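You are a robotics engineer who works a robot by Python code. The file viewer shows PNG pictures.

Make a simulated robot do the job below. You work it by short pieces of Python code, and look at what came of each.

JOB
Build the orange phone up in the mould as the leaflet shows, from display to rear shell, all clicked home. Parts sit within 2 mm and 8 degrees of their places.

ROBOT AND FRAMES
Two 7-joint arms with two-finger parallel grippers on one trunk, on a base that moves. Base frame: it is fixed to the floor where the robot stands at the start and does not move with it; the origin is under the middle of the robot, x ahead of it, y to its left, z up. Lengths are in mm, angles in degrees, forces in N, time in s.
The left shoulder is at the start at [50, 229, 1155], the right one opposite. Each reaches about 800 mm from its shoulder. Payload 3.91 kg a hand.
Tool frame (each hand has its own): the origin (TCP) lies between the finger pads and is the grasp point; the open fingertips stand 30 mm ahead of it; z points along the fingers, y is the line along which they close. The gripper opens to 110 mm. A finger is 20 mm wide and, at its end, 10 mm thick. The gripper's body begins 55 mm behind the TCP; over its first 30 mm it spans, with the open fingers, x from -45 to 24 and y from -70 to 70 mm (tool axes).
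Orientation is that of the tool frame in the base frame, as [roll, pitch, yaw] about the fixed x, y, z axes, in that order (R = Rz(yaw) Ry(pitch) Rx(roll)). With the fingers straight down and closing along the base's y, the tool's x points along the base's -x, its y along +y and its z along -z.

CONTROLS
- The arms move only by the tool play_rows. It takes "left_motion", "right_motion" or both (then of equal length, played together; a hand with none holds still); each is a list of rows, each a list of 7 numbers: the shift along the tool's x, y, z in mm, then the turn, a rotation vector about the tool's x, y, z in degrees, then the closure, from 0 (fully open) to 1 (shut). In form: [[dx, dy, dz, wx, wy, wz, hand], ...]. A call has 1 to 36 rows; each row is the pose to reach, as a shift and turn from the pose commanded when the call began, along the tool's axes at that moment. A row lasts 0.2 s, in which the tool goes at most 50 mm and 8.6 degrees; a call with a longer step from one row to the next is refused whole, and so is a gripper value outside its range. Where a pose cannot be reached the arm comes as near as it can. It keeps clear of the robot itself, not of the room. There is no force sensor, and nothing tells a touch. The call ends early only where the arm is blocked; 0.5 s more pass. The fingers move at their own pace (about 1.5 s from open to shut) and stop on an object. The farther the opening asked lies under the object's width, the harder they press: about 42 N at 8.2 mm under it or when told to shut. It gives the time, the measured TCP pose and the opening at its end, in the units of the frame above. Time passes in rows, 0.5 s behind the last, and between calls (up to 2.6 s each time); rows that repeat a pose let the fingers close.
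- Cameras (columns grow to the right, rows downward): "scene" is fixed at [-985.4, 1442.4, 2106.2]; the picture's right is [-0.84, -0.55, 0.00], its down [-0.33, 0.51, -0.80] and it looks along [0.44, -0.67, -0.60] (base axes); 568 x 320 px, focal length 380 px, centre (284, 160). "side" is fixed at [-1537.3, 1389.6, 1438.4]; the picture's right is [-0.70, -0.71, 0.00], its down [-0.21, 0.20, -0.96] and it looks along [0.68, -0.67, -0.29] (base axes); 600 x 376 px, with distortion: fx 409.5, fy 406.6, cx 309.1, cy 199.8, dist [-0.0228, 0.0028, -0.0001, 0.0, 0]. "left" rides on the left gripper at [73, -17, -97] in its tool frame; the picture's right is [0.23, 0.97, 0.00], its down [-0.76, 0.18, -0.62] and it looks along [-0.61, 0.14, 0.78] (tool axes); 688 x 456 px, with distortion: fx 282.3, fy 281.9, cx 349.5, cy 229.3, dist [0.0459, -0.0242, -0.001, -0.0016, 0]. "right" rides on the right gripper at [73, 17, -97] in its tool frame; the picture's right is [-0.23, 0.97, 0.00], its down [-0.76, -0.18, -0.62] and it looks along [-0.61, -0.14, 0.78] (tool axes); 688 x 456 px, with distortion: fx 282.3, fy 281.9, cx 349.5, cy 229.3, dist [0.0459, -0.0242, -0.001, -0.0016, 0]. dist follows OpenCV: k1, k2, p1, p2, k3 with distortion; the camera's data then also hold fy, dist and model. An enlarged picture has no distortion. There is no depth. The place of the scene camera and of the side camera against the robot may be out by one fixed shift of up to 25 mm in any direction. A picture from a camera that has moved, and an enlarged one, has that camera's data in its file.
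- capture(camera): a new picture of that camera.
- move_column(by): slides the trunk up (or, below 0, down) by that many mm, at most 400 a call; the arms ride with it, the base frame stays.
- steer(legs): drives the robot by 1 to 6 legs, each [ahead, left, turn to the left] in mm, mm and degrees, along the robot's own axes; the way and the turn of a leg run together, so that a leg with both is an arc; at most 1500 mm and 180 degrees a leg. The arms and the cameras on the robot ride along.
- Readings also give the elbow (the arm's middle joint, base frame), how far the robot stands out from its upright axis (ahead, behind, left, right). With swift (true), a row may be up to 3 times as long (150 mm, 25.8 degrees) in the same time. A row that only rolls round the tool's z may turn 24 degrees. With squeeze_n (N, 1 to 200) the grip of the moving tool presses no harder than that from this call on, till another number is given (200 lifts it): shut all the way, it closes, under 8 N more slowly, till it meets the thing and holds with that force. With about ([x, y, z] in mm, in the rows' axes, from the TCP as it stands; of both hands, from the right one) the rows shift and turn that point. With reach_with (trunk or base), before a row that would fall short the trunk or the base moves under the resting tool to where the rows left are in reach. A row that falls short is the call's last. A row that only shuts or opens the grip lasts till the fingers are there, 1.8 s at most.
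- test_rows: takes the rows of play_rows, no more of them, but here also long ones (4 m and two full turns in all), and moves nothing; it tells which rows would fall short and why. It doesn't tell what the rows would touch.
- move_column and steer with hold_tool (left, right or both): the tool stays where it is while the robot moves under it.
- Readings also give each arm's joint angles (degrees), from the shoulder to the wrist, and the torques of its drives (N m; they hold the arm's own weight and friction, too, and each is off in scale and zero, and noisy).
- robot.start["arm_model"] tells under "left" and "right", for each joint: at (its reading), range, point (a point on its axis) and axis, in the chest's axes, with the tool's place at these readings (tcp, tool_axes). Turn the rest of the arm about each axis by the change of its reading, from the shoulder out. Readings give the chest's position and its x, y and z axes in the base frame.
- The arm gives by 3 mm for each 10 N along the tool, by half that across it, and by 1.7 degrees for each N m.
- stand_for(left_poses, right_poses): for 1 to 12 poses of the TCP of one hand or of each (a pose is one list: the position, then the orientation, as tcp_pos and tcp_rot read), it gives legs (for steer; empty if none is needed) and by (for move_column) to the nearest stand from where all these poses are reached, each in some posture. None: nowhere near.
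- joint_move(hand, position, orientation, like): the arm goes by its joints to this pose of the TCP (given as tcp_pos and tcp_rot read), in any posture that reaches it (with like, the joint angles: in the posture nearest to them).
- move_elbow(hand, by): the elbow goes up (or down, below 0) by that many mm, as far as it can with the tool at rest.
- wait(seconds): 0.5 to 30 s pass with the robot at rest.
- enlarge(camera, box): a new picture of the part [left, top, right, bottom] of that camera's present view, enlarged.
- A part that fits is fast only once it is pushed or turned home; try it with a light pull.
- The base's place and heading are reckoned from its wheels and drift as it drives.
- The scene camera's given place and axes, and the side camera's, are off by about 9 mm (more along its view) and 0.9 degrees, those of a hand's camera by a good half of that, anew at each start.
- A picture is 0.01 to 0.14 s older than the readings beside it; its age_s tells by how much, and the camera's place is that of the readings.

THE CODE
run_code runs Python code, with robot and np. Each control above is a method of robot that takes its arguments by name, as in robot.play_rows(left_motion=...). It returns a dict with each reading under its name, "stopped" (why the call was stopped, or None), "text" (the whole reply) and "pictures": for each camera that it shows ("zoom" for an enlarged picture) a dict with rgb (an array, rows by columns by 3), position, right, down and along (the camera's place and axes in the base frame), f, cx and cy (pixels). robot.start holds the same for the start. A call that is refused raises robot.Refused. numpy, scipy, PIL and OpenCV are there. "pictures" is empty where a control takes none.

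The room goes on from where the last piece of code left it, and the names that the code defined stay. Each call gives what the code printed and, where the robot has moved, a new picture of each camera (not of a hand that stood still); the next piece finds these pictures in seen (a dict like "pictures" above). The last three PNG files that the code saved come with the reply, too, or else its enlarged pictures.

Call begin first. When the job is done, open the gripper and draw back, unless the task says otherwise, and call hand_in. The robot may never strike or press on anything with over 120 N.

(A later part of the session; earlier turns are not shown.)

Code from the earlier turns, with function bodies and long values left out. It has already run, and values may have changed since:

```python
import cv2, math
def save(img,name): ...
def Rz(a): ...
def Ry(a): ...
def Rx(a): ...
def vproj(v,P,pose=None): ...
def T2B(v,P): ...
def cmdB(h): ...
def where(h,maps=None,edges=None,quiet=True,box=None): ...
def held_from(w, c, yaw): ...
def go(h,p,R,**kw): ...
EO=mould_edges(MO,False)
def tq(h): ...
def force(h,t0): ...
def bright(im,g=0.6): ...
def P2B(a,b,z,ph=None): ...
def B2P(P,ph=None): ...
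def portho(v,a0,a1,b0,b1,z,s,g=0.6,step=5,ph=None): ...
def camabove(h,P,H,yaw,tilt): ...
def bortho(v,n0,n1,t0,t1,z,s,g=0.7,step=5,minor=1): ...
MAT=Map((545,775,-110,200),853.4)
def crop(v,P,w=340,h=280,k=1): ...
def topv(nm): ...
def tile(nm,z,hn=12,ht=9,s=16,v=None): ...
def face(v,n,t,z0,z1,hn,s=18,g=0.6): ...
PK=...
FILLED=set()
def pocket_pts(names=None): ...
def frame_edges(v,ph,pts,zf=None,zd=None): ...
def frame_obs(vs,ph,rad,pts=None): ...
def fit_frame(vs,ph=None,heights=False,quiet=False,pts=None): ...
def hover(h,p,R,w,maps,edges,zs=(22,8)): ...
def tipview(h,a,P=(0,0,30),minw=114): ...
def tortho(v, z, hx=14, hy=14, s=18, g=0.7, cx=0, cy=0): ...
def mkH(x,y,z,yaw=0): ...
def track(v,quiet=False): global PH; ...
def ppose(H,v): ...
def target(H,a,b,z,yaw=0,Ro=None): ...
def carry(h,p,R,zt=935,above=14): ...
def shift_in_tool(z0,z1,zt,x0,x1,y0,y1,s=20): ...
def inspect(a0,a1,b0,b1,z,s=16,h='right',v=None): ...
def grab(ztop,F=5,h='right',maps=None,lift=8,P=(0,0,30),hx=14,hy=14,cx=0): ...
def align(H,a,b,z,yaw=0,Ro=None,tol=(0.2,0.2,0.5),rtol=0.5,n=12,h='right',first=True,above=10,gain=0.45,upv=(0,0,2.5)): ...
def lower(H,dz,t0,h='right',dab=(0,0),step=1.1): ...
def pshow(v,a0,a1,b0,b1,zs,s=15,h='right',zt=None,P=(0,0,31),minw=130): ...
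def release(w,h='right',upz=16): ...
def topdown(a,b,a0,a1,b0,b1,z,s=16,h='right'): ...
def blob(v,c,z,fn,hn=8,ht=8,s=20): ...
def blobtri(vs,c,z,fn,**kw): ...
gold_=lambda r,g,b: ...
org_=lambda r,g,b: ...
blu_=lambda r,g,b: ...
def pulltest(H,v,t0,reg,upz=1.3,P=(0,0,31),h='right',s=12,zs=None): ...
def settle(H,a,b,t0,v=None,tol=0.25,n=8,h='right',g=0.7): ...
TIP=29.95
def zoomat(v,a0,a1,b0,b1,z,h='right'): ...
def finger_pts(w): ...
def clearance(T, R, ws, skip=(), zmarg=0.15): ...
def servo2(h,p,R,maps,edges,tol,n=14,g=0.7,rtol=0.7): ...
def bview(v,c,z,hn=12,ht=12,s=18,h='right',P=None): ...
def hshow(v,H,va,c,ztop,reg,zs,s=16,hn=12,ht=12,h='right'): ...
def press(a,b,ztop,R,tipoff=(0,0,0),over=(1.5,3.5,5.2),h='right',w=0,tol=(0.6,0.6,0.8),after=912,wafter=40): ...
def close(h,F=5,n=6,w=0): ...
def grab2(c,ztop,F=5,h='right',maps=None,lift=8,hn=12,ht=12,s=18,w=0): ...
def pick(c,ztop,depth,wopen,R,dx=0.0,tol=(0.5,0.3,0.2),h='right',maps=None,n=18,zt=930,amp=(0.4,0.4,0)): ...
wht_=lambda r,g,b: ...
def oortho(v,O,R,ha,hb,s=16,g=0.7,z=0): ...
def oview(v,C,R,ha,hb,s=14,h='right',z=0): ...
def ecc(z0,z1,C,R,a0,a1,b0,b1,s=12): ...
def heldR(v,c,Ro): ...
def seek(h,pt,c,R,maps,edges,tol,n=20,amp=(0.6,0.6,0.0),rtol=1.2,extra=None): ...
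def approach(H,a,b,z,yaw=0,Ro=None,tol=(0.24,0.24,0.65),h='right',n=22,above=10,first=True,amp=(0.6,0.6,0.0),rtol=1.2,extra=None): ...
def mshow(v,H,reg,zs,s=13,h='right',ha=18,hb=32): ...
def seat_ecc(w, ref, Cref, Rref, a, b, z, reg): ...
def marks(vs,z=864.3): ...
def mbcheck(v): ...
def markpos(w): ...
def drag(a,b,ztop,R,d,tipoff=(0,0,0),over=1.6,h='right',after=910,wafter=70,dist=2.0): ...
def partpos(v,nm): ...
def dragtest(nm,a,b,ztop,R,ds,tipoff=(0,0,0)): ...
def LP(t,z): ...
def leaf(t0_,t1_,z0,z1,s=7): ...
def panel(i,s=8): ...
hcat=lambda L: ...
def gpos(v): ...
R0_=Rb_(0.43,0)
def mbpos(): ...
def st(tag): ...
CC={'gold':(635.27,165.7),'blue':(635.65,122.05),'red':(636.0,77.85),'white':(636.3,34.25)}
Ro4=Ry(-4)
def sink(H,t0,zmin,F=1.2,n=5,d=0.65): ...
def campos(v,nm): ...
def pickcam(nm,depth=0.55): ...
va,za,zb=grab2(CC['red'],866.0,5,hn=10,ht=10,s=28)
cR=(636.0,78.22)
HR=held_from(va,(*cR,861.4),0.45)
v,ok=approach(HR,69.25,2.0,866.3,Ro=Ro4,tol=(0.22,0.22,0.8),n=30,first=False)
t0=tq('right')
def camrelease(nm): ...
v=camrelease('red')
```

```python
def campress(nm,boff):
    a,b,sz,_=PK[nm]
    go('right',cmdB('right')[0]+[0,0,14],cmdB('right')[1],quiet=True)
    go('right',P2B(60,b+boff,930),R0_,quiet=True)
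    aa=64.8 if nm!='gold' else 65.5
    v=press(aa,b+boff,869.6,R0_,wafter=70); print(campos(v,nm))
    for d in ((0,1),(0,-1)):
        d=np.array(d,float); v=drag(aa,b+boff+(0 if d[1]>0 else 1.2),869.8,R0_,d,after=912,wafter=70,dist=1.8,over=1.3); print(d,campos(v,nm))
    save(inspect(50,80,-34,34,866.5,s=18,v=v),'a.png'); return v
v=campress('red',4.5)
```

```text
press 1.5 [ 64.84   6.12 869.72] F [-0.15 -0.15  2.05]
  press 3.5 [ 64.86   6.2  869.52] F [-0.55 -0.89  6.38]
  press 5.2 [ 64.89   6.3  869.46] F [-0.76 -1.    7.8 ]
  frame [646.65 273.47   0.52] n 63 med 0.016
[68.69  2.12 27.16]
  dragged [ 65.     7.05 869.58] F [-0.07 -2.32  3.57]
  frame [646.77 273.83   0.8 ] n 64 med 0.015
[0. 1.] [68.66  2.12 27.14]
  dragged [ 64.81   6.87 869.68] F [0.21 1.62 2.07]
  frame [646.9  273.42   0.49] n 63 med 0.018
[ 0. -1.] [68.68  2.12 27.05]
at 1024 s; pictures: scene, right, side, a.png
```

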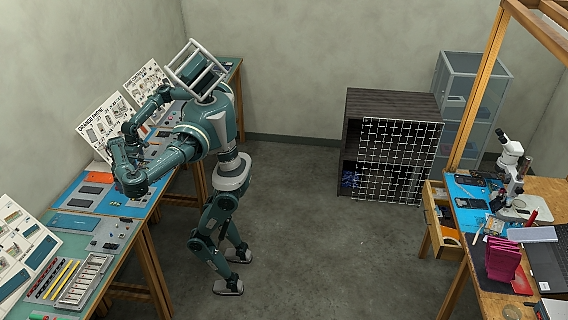

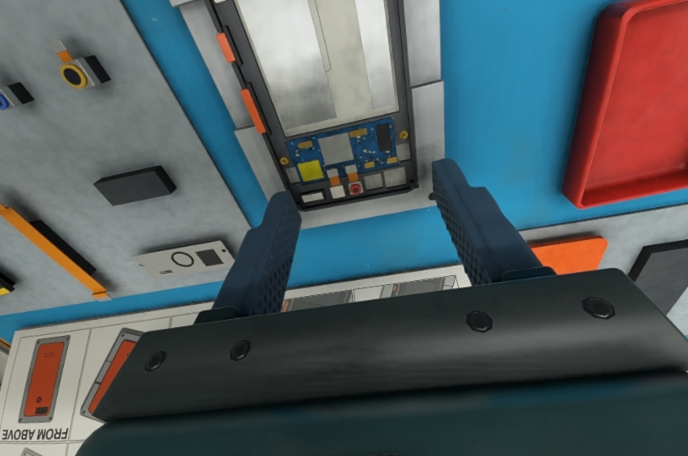

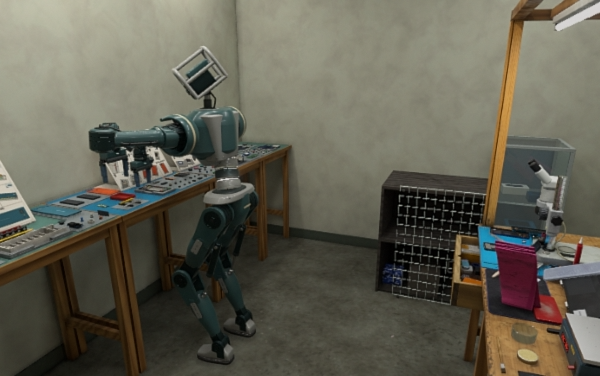

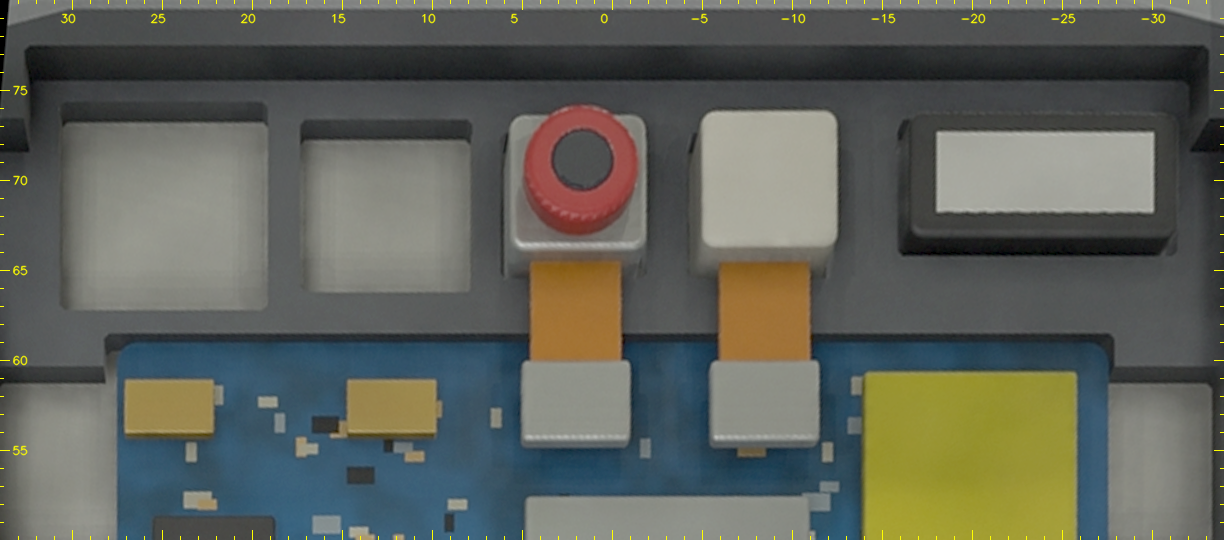

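```python
v=pickcam('blue',0.65)
w,im=bview(v,CC['blue'],866.0,12,12,22); save(im,'b.png')
e=P2B(0,0,0)*0+np.r_[CC['blue'],866-0.65]-T2B(v,(5,0.15,TIP)); print(e)
if abs(e[0])<0.5 and abs(e[2])<0.3:
    va,za,zb=grab2(CC['blue'],866.0,5,hn=10,ht=10,s=28)
```

```text
hover [635.97 117.69 901.42] e [-0.44 -0.64 -0.12] [0.32 0.11 0.3 ] w 16.1
  at 5 [635.54 117.4  895.4 ] e [ 0.25 -0.3  -0.09] [ 0.09 -0.47 -0.1 ] depth 0.56
[ 0.25 -0.3  -0.09]
  closed w 6.3
  closed at [635.48 117.36 895.82] w 6.3
at 1038 s; pictures: scene, right, side, b.png, a.png
```

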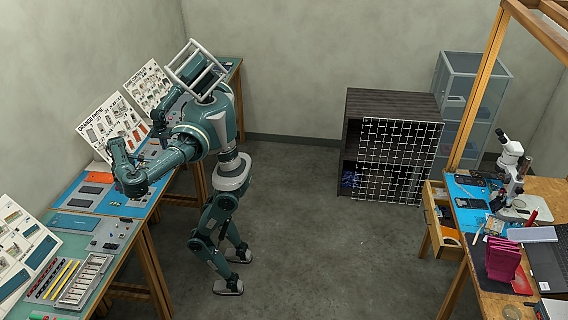

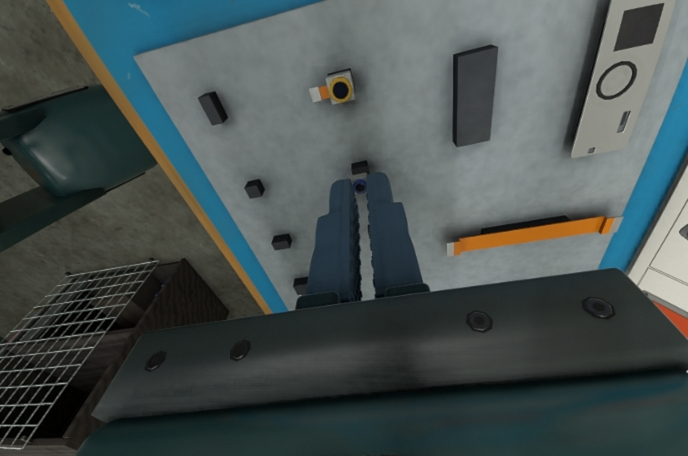

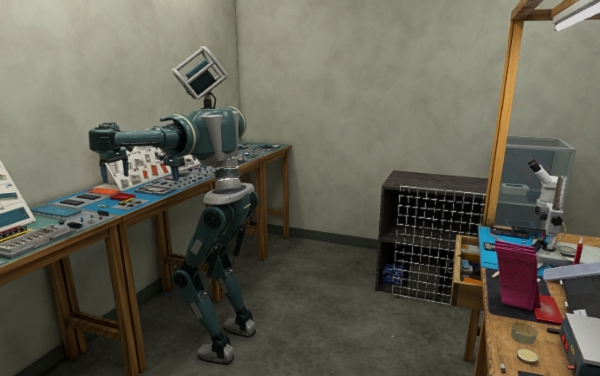

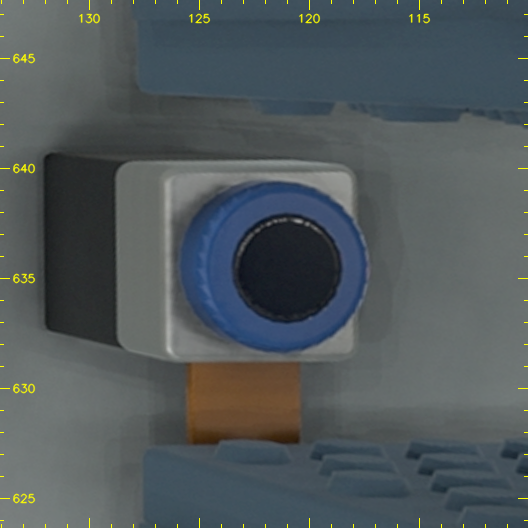

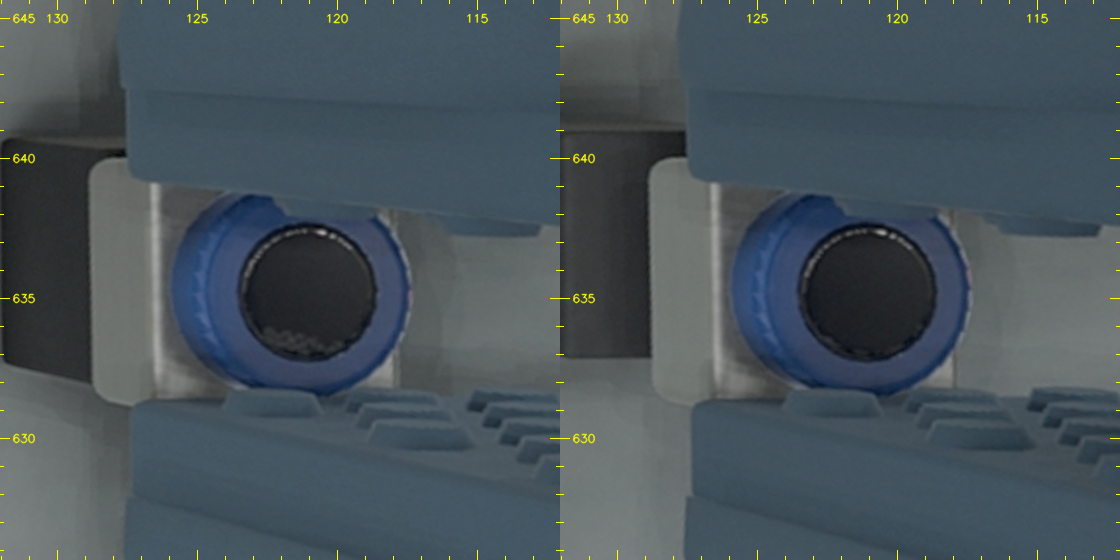

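```python
def camwire(nm):
    h_=(PK[nm][2]-0.7)/2; rl={'red':1.72,'blue':2.45,'gold':3.45}[nm]; L=[]
    for z_ in (0,4.6): L.append([(h_,h_,z_),(-h_,h_,z_),(-h_,-h_,z_),(h_,-h_,z_),(h_,h_,z_)] if z_ else [(h_,h_,0),(-h_,h_,0)])
    L+= [[(s_*h_,h_,0),(s_*h_,h_,4.6)] for s_ in (1,-1)]
    th=np.linspace(0,2*np.pi,60); L.append(np.c_[rl*np.cos(th),rl*np.sin(th),0*th+6.25]); rr=h_-0.6; L.append(np.c_[rr*np.cos(th),rr*np.sin(th),0*th+6.1])
    return L
def overlay(v,L,C,R,k=3,half=(150,130),g=0.7):
    uv0=vproj(v,C+R@np.array([0,0,3.])); x0,y0=int(uv0[0]-half[0]),int(uv0[1]-half[1])
    M=np.array([[k,0,-k*x0+(k-1)/2],[0,k,-k*y0+(k-1)/2]],float); im=bright(cv2.warpAffine(v['rgb'],M,(2*half[0]*k,2*half[1]*k),flags=cv2.INTER_CUBIC),g).copy()
    for l in L:
        uv=vproj(v,C+np.array(l,float)@R.T); uv=uv*k+M[:,2]
        cv2.polylines(im,[np.round(uv*16).astype(np.int32)],False,(0,255,0),1,cv2.LINE_AA,4)
    return im
i0=overlay(w,camwire('blue'),np.array([635.65,122.25,861.4]),Rz(0.45),k=3,half=(110,110))
i1=overlay(zb,camwire('blue'),np.array([635.4,122.28,861.4]),Rz(0.45),k=3,half=(110,110))
save(np.hstack([i0,i1]),'a.png')
```

```text
at 1038 s; pictures: a.png
```

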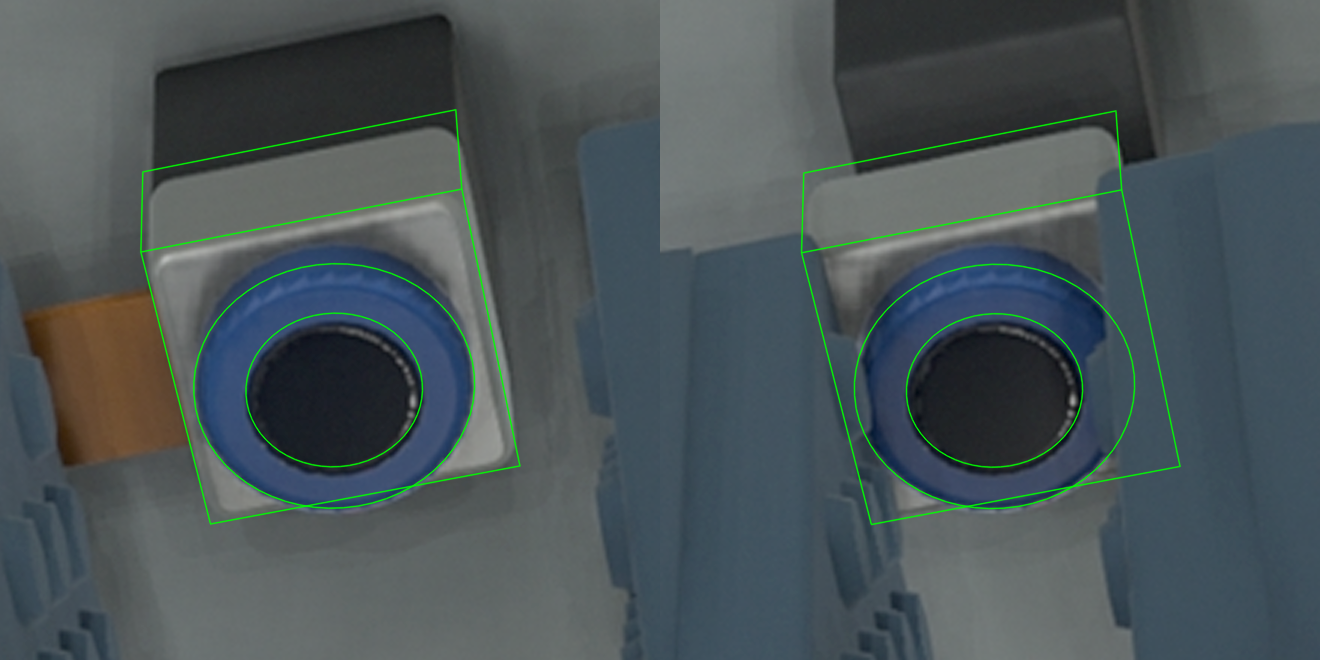

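```python
cB=(635.4,122.2); HB=held_from(va,(*cB,861.4),0.45); print(HB[0])
Ro44=Ry(-3.5)@Rx(-4); print(Ro44[2])
v,ok=approach(HB,69.25,12.5,866.5,Ro=Ro44,tol=(0.22,0.22,0.7),n=30)
t0=tq('right')
w=hshow(v,HB,va,cB,866.0,(58,81,2,24),(865.25,ppose(HB,v)[0][2]+4.6),s=18,ht=11)
```

```text
[ 4.88  0.25 34.41]
[ 0.06 -0.07  1.  ]
  frame [646.99 273.53   0.41] n 93 med 0.072
  aligned 0 [ 69.04  12.19 866.8 ] [-3.9  -3.55 -0.09] PH [647.03 273.61   0.48]
at 1043 s; pictures: scene, right, side, a.png
```

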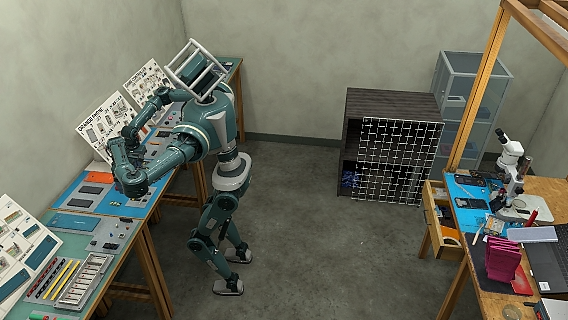

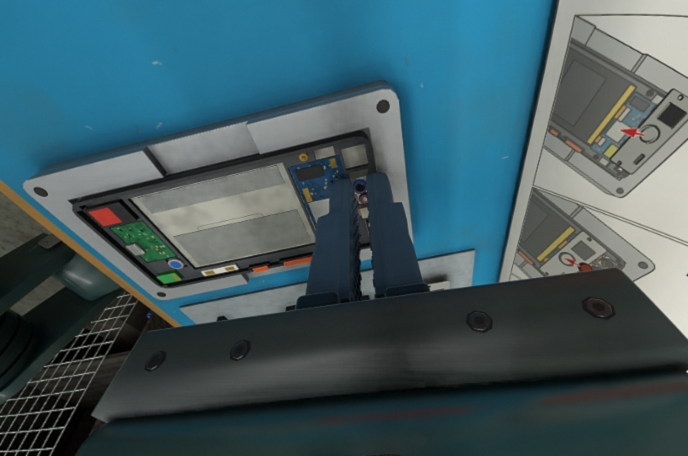

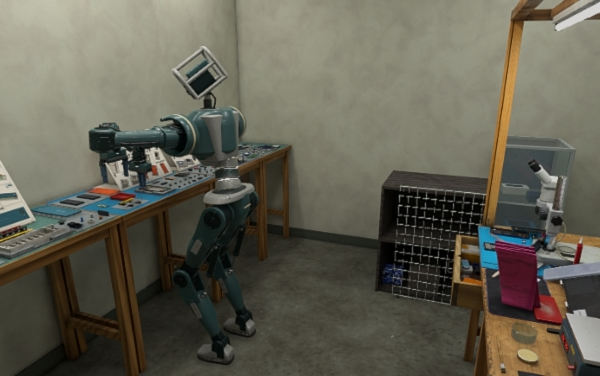

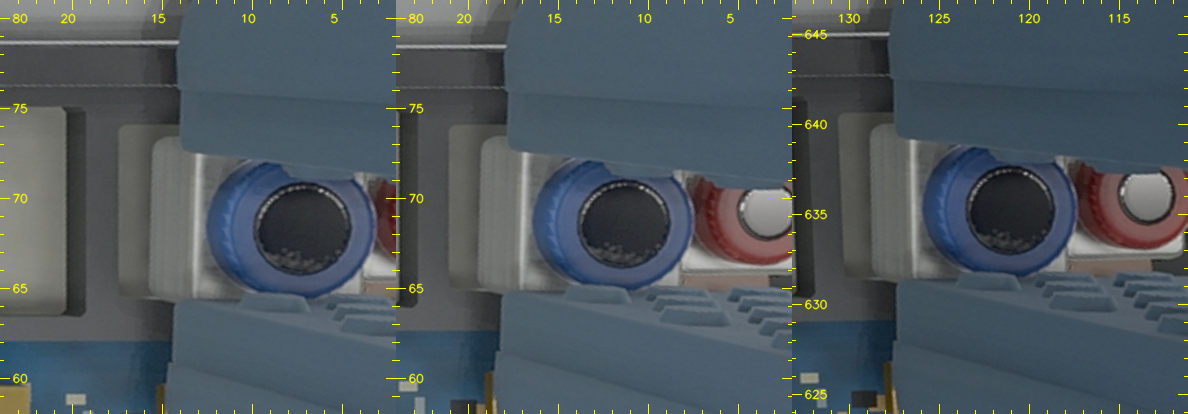

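```python
v,ok=approach(HB,69.25,12.5,866.4,Ro=Ro44,tol=(0.22,0.2,0.7),n=30,first=False)
t0=tq('right')
if ok:
    v=lower(HB,ppose(HB,v)[0][2]-864.6,t0); track(v); print(ppose(HB,v)[0])
w=hshow(v,HB,va,cB,866.0,(58,81,2,24),(865.25,ppose(HB,v)[0][2]+4.6),s=18,ht=11)
```

```text
aligned 7 [ 69.27  12.49 866.29] [-4.33 -3.09 -0.05] PH [647.02 273.58   0.48]
  lowered [ 69.63  12.29 865.15] [-4.42 -3.18 -0.08] F [ 0.27 -0.79  1.39]
  frame [647.01 273.55   0.46] n 80 med 0.051
[ 69.64  12.35 865.15]
at 1047 s; pictures: scene, side, a.png
```

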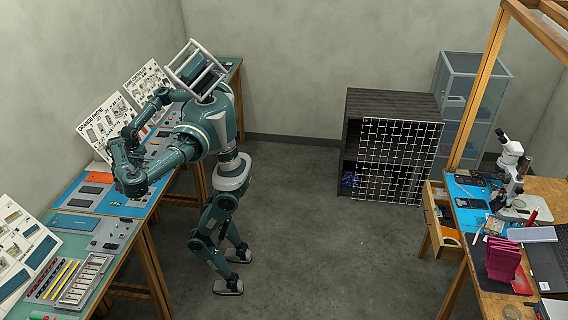

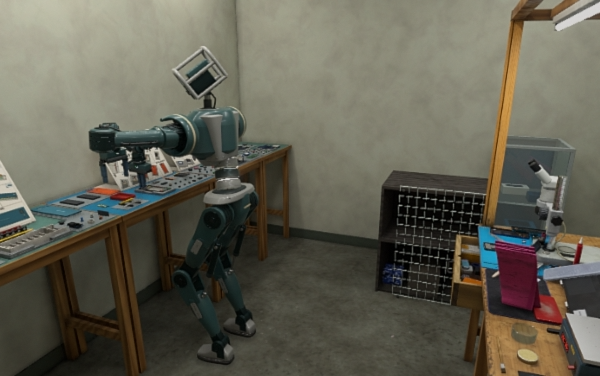

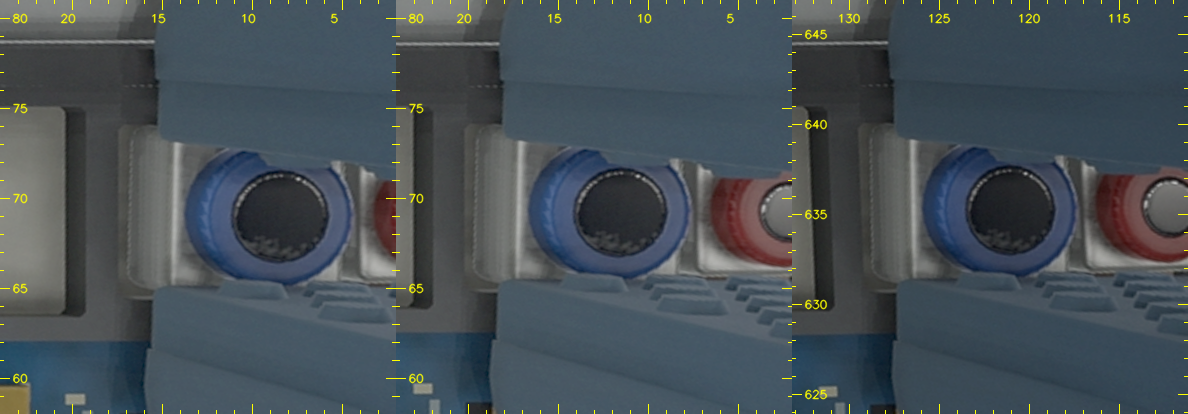

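```python
for k_ in range(4):
    q=ppose(HB,v)[0]
    if q[2]<864.65: break
    e=np.array([69.25,12.5])-q[:2]
    v=lower(HB,0.3 if force('right',t0)[2]<1.6 else 0,t0,dab=0.9*e); track(v,True); print(ppose(HB,v)[0])
w=hshow(v,HB,va,cB,866.0,(58,81,2,24),(865.25,ppose(HB,v)[0][2]+4.6),s=18,ht=11)
```

```text
lowered [ 69.53  12.46 864.97] [-4.4  -3.11 -0.05] F [ 0.42 -0.15  0.66]
[ 69.51  12.35 864.97]
  lowered [ 69.41  13.02 864.58] [-4.44 -3.16 -0.07] F [ 0.59  0.13 -0.25]
[ 69.48  12.88 864.58]
at 1048 s; pictures: scene, side, a.png
```

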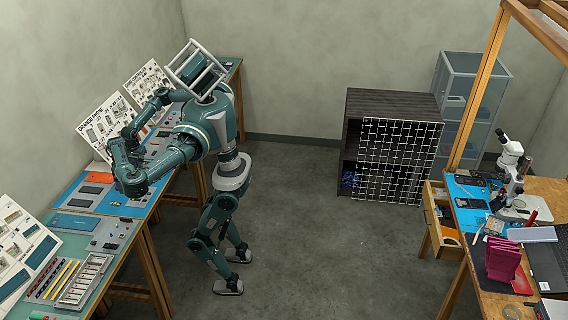

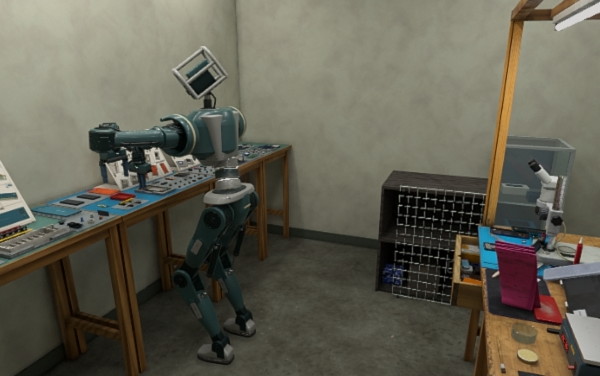

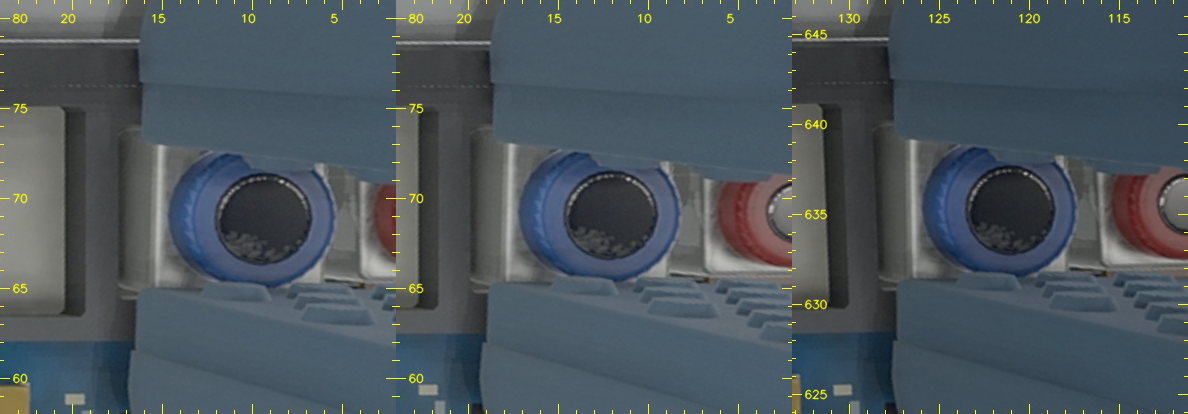

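```python
v=camrelease('blue')
```

```text
frame [646.98 273.78   0.56] n 85 med 0.074
at 1050 s; pictures: scene, right, side, a.png
```

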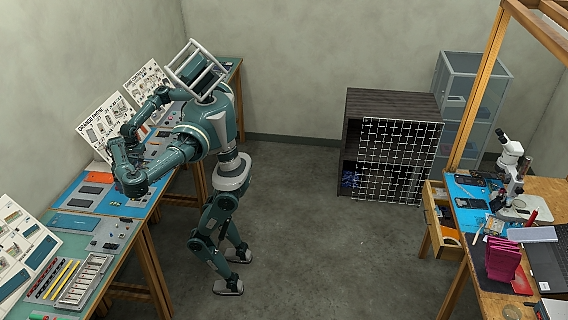

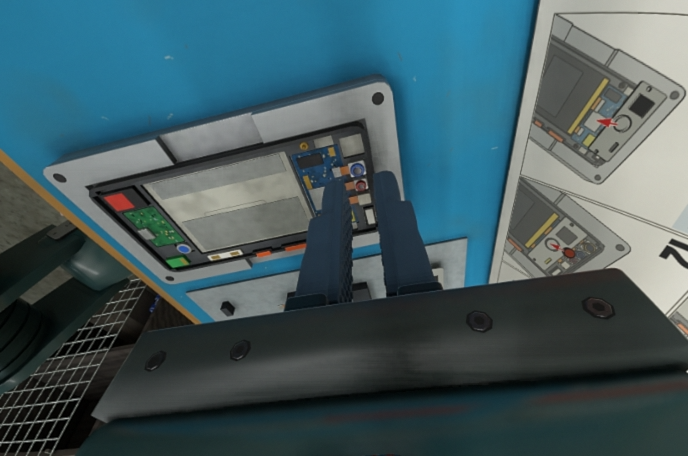

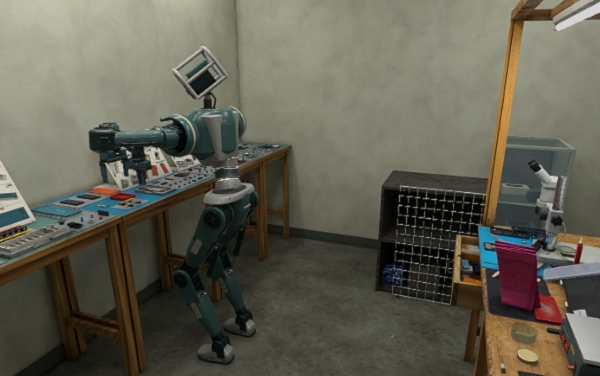

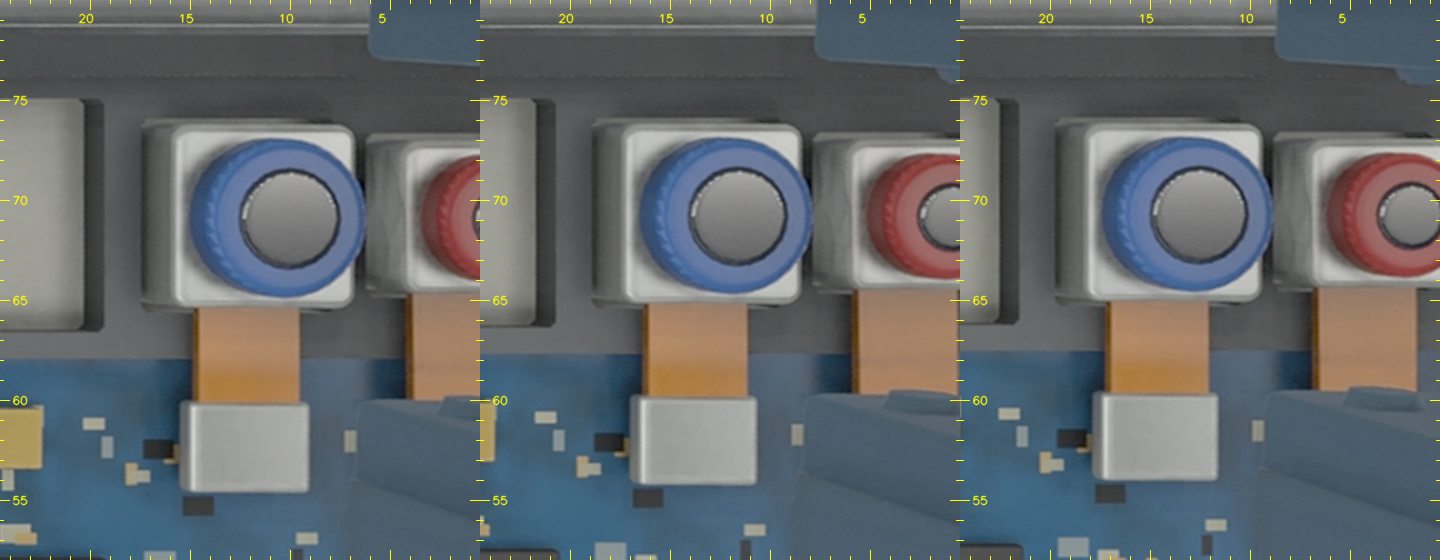

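```python
v=campress('blue',5.2)
```

```text
press 1.5 [ 65.42  17.09 869.43] F [ 0.19 -0.37  2.16]
  press 3.5 [ 65.42  17.13 869.3 ] F [-0.3  -1.14  6.32]
  press 5.2 [ 65.43  17.19 869.17] F [-0.77 -1.99 10.68]
  frame [646.85 273.54   0.56] n 57 med 0.009
[68.62 12.64 35.46]
  dragged [ 64.88  18.9  869.48] F [ 0.34 -1.58  2.07]
  frame [646.82 273.96   0.71] n 58 med 0.015
[0. 1.] [68.62 12.65 35.62]
  dragged [ 64.7   18.35 869.51] F [0.46 1.95 1.84]
  frame [646.74 273.46   0.47] n 58 med 0.011
[ 0. -1.] [68.64 12.64 35.75]
at 1081 s; pictures: scene, right, side, a.png
```

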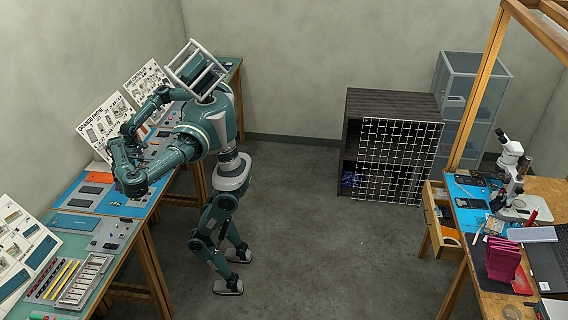

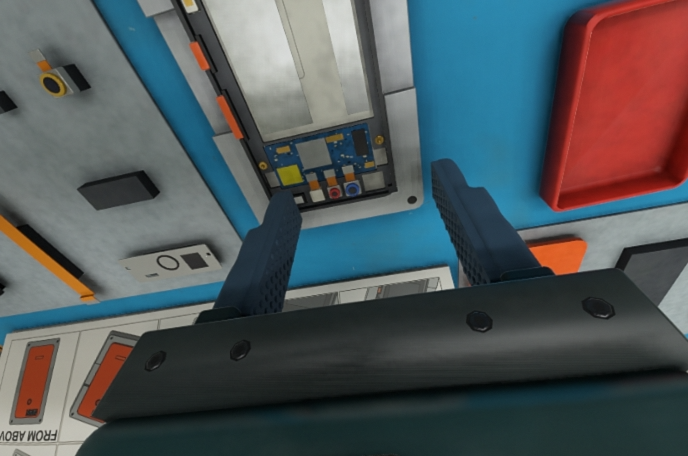

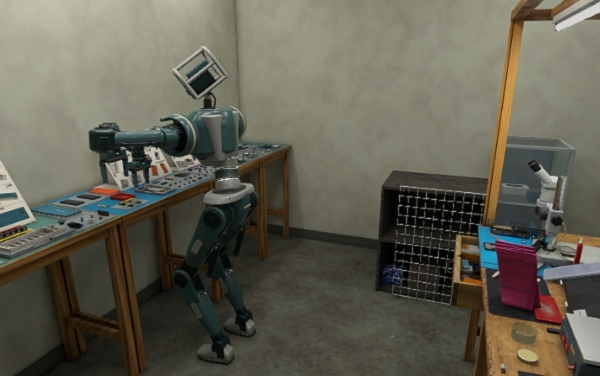

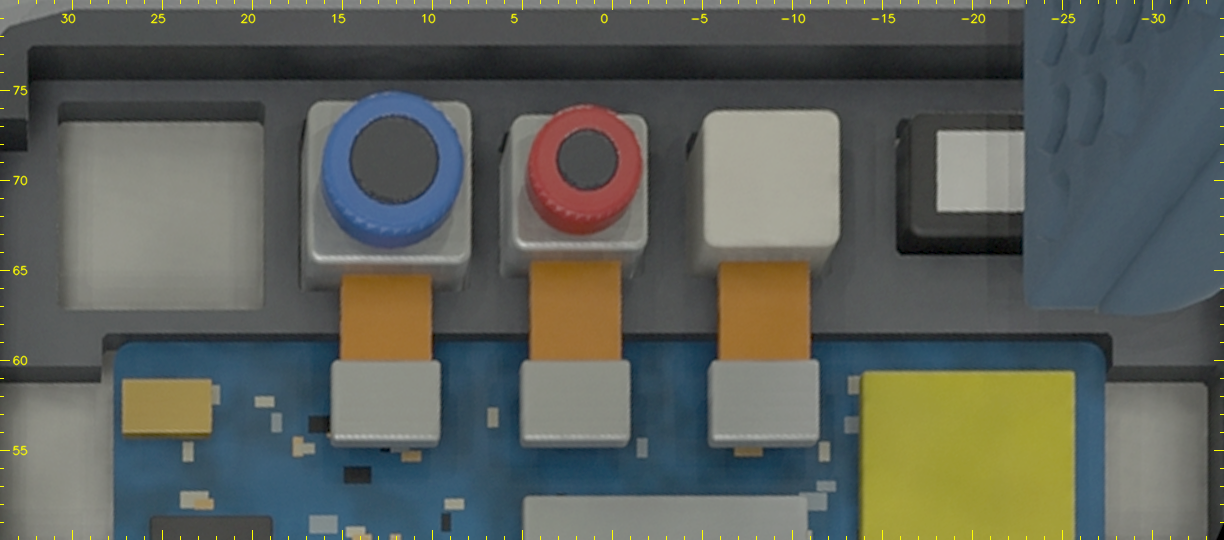

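```python
v=pickcam('gold',0.5)
wg,im=bview(v,CC['gold'],866.0,12,12,22)
e=np.r_[CC['gold'],866-0.5]-T2B(v,(4,0.15,TIP)); print(e)
if abs(e[0])<0.5 and abs(e[2])<0.3:
    va,za,zb=grab2(CC['gold'],866.0,5,hn=10,ht=10,s=28)
    i0=overlay(wg,camwire('gold'),np.array([635.27,165.8,861.4]),Rz(0.45),k=3,half=(110,110))
    i1=overlay(zb,camwire('gold'),np.array([635.27,165.8,861.4]),Rz(0.45),k=3,half=(110,110))
    save(np.hstack([i0,i1]),'b.png')
```

```text
hover [635.48 161.07 901.65] e [-0.33  0.63 -0.2 ] [-0.15 -0.02 -0.12] w 17.0
  not within tol [[ 0.23  0.4   0.28  0.37  0.09  0.06 -0.01 -0.01 -0.13  0.02 -0.18 -0.03 -0.18 -0.2  -0.1   0.01 -0.11 -0.18  0.    0.14  0.11 -0.1   0.12  0.13  0.18  0.31
   0.26]
 [ 0.32 -0.64 -0.48 -0.66  0.46  0.32  0.35  0.15  0.13  0.06  0.09 -0.89  0.12  0.1  -1.03  0.01 -0.07  0.01  0.03  0.22  0.28  0.22  0.15  0.22  0.4  -0.53
  -0.63]
 [ 0.29  0.39 -0.69  0.22 -0.7  -0.27 -0.28 -0.42 -0.32 -0.27 -0.33  0.7   0.67  0.62  0.59  0.59 -0.45 -0.41 -0.44 -0.31 -0.29  0.73  0.67 -0.25  0.27  0.23
   0.24]
 [-0.18  0.35 -0.12 -0.19 -0.14  0.19  0.17  0.12  0.17  0.14  0.17  0.15  0.16  0.16 -0.38  0.13  0.13  0.14 -0.28 -0.22 -0.21 -0.19 -0.18 -0.18 -0.2   0.33
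   0.33]]
  at 26 [635.02 162.36 895.21] e [ 0.26 -0.63  0.24] [ 0.07 -0.28  0.33] depth 0.74
[ 0.26 -0.63  0.24]
  closed w 10.8
  closed at [635.02 162.38 895.17] w 10.8
at 1105 s; pictures: scene, right, side, a.png, b.png
```

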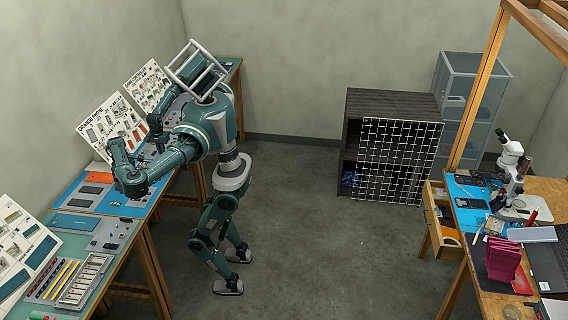

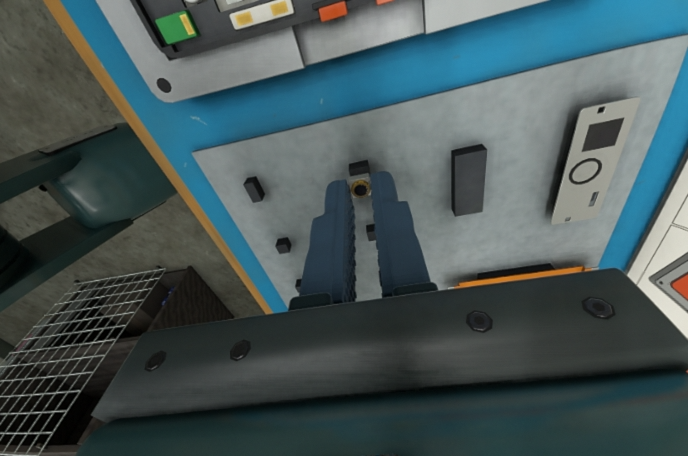

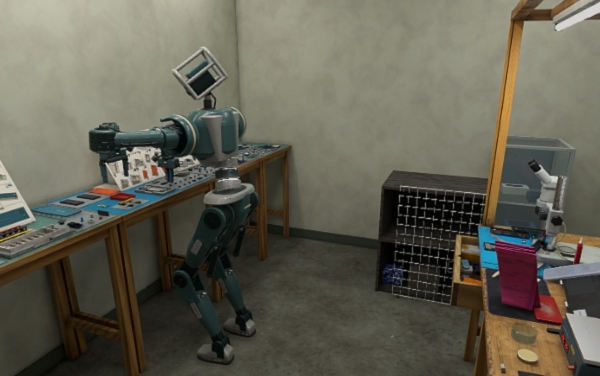

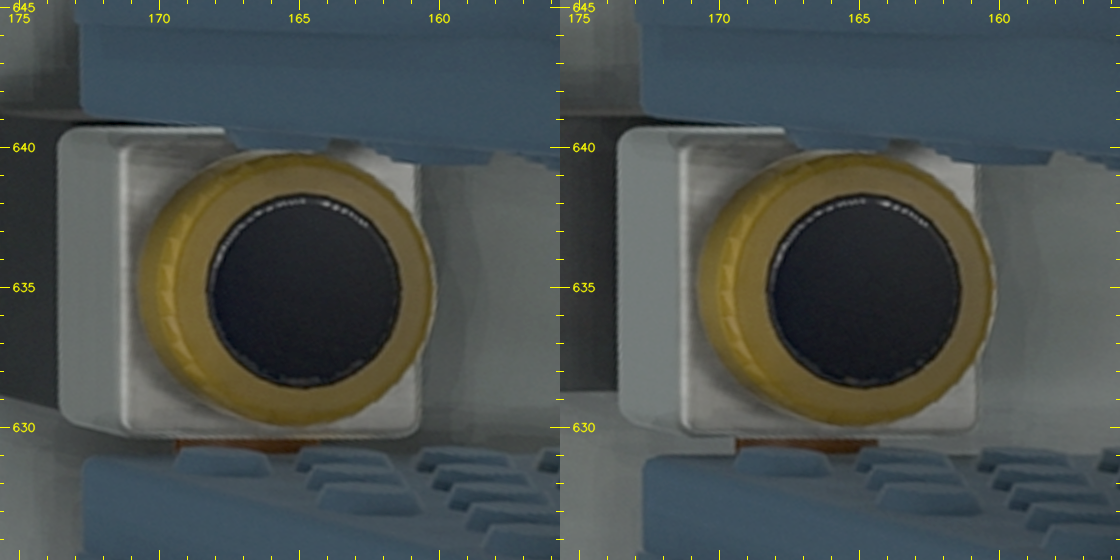

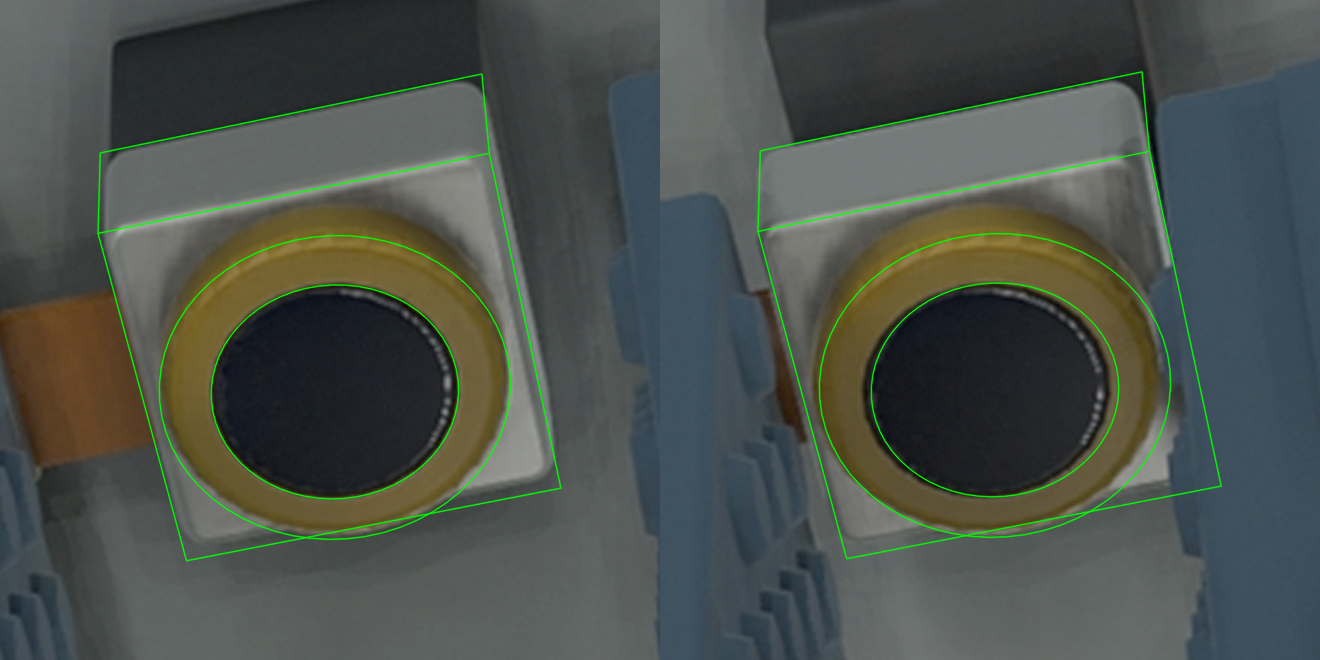

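```python
cG=(635.07,165.92); HGo=held_from(va,(*cG,861.4),0.45); print(HGo[0])
v,ok=approach(HGo,69.25,25,866.4,Ro=Ro4,tol=(0.22,0.22,0.7),n=30)
e=ppose(HGo,v)[0][:2]-[69.25,25]
if abs(e).max()>0.24: v,ok=approach(HGo,69.25,25,866.4,Ro=Ro4,tol=(0.22,0.22,0.7),n=30,first=False)
t0=tq('right')
if ok:
    v=lower(HGo,ppose(HGo,v)[0][2]-864.6,t0); track(v); print(ppose(HGo,v)[0])
w=hshow(v,HGo,va,cG,866.0,(58,81,14,36),(865.25,ppose(HGo,v)[0][2]+4.6),s=18,ht=11)
```

```text
[ 3.59  0.23 33.76]
  frame [646.87 273.62   0.46] n 72 med 0.066
  aligned 1 [ 69.39  25.05 866.3 ] [ 0.28 -3.66 -0.07] PH [646.85 273.58   0.51]
  lowered [ 69.39  25.13 865.1 ] [ 0.23 -3.65 -0.02] F [-0.34 -0.29  0.72]
  frame [646.87 273.54   0.49] n 69 med 0.039
[ 69.37  25.19 865.1 ]
at 1111 s; pictures: scene, right, side, a.png
```

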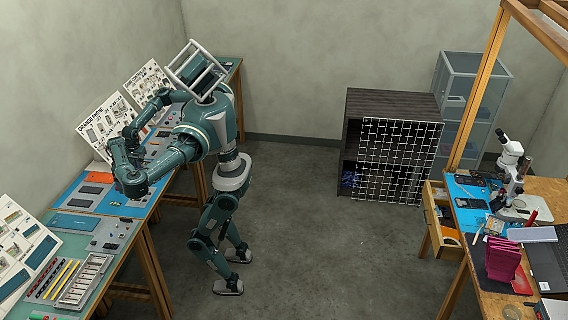

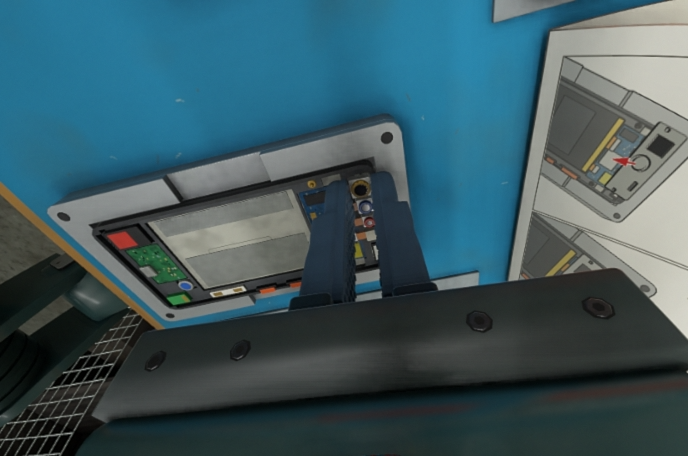

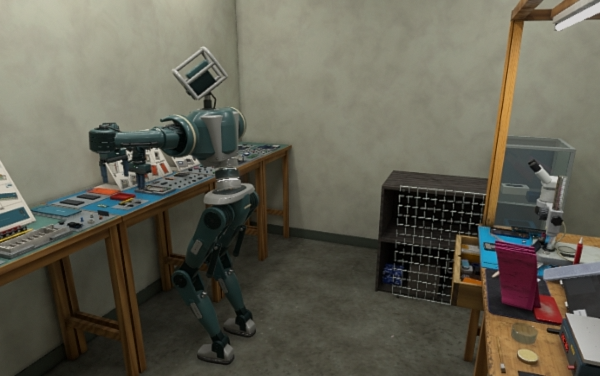

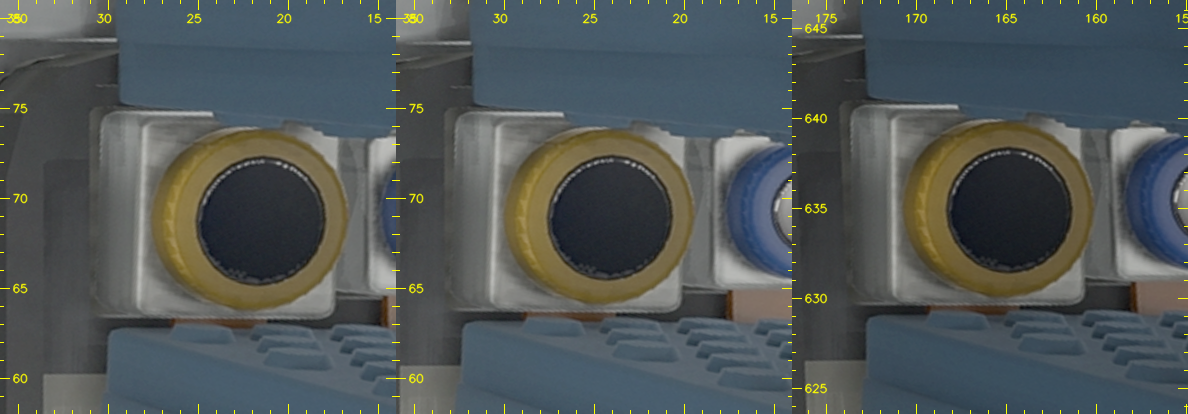

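```python
v=lower(HGo,0.6,t0,dab=(-0.1,-0.1)); track(v); q=ppose(HGo,v)[0]; print(q)
if q[2]<864.85 and abs(q[0]-69.25)<0.4 and abs(q[1]-25)<0.4: v=camrelease('gold')
else: w=hshow(v,HGo,va,cG,866.0,(58,81,14,36),(865.25,ppose(HGo,v)[0][2]+4.6),s=18,ht=11)
```

```text
lowered [ 69.39  25.45 864.53] [ 0.22 -3.72 -0.03] F [0.33 0.11 1.2 ]
  frame [646.9  273.69   0.46] n 67 med 0.046
[ 69.35  25.34 864.53]
  frame [647.51 273.68   0.5 ] n 68 med 0.075
at 1113 s; pictures: scene, right, side, a.png
```

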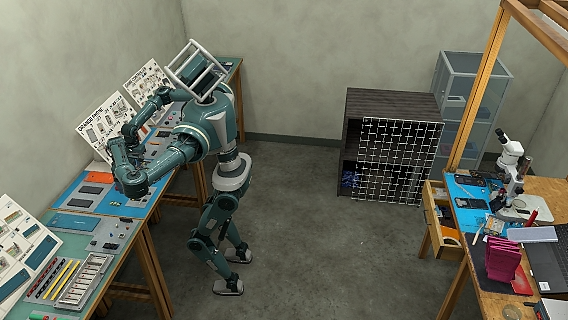

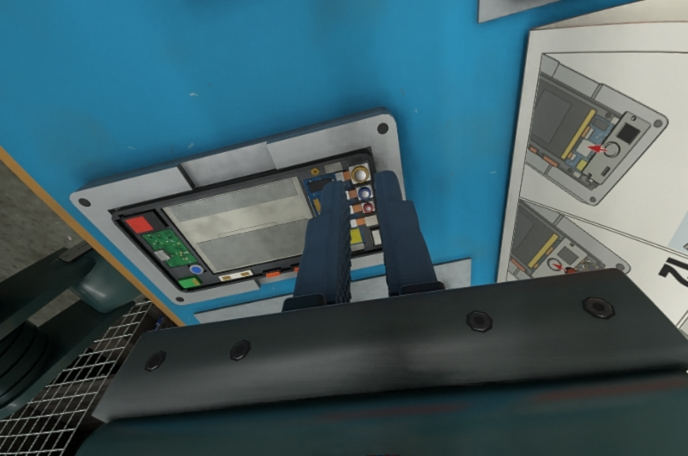

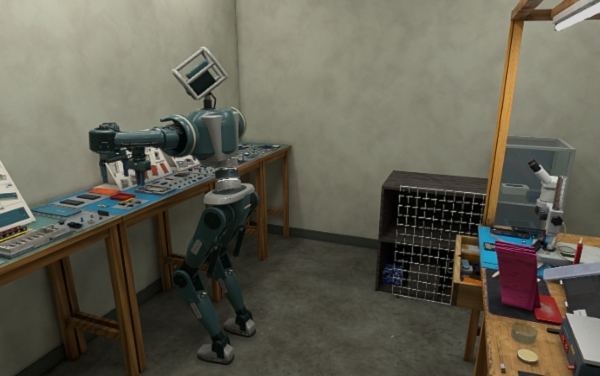

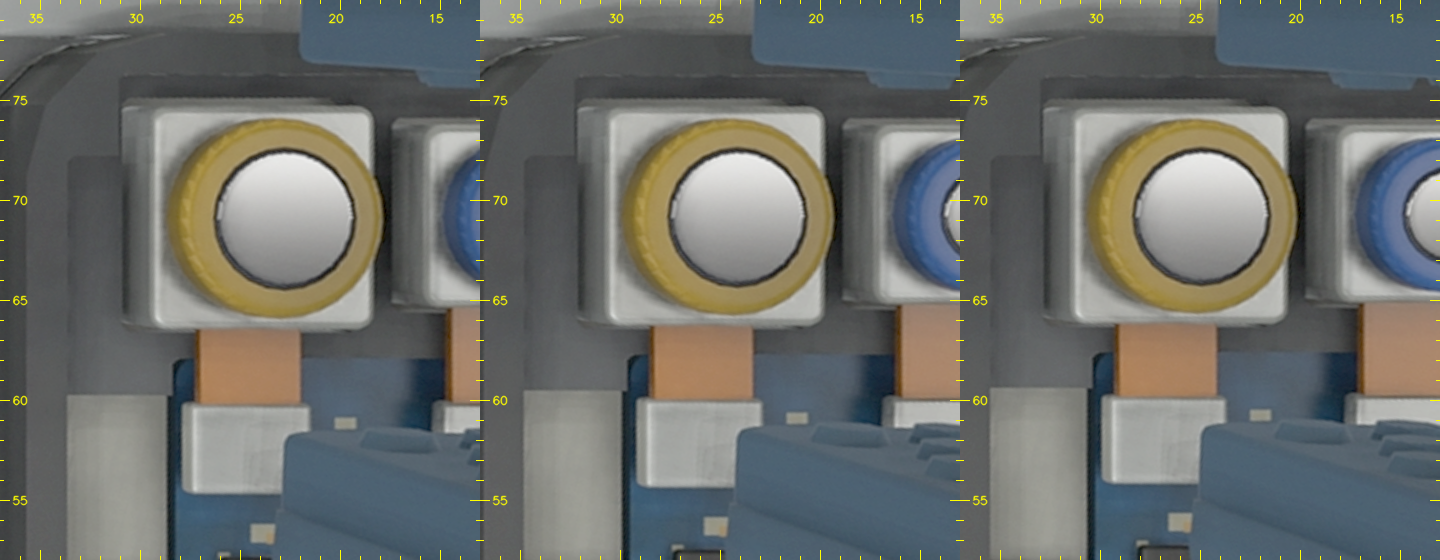

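```python
v=campress('gold',3.6)
```

```text
press 1.5 [ 65.62  28.7  869.16] F [-0.08 -0.74  2.82]
  press 3.5 [ 65.64  28.73 869.06] F [-0.67 -1.44  6.52]
  press 5.2 [ 65.66  28.76 868.97] F [-1.45 -2.82 11.18]
  frame [647.04 273.52   0.47] n 51 med 0.011
[68.48 25.12 48.36]
  dragged [ 65.99  30.14 869.48] F [-0.21 -1.66  3.31]
  frame [647.18 274.01   0.68] n 51 med 0.010
[0. 1.] [68.51 25.14 48.09]
  dragged [ 65.1   28.99 869.48] F [-0.89  1.82  2.8 ]
  frame [646.77 273.53   0.43] n 50 med 0.012
[ 0. -1.] [68.53 25.1  48.31]
at 1145 s; pictures: scene, right, side, a.png
```

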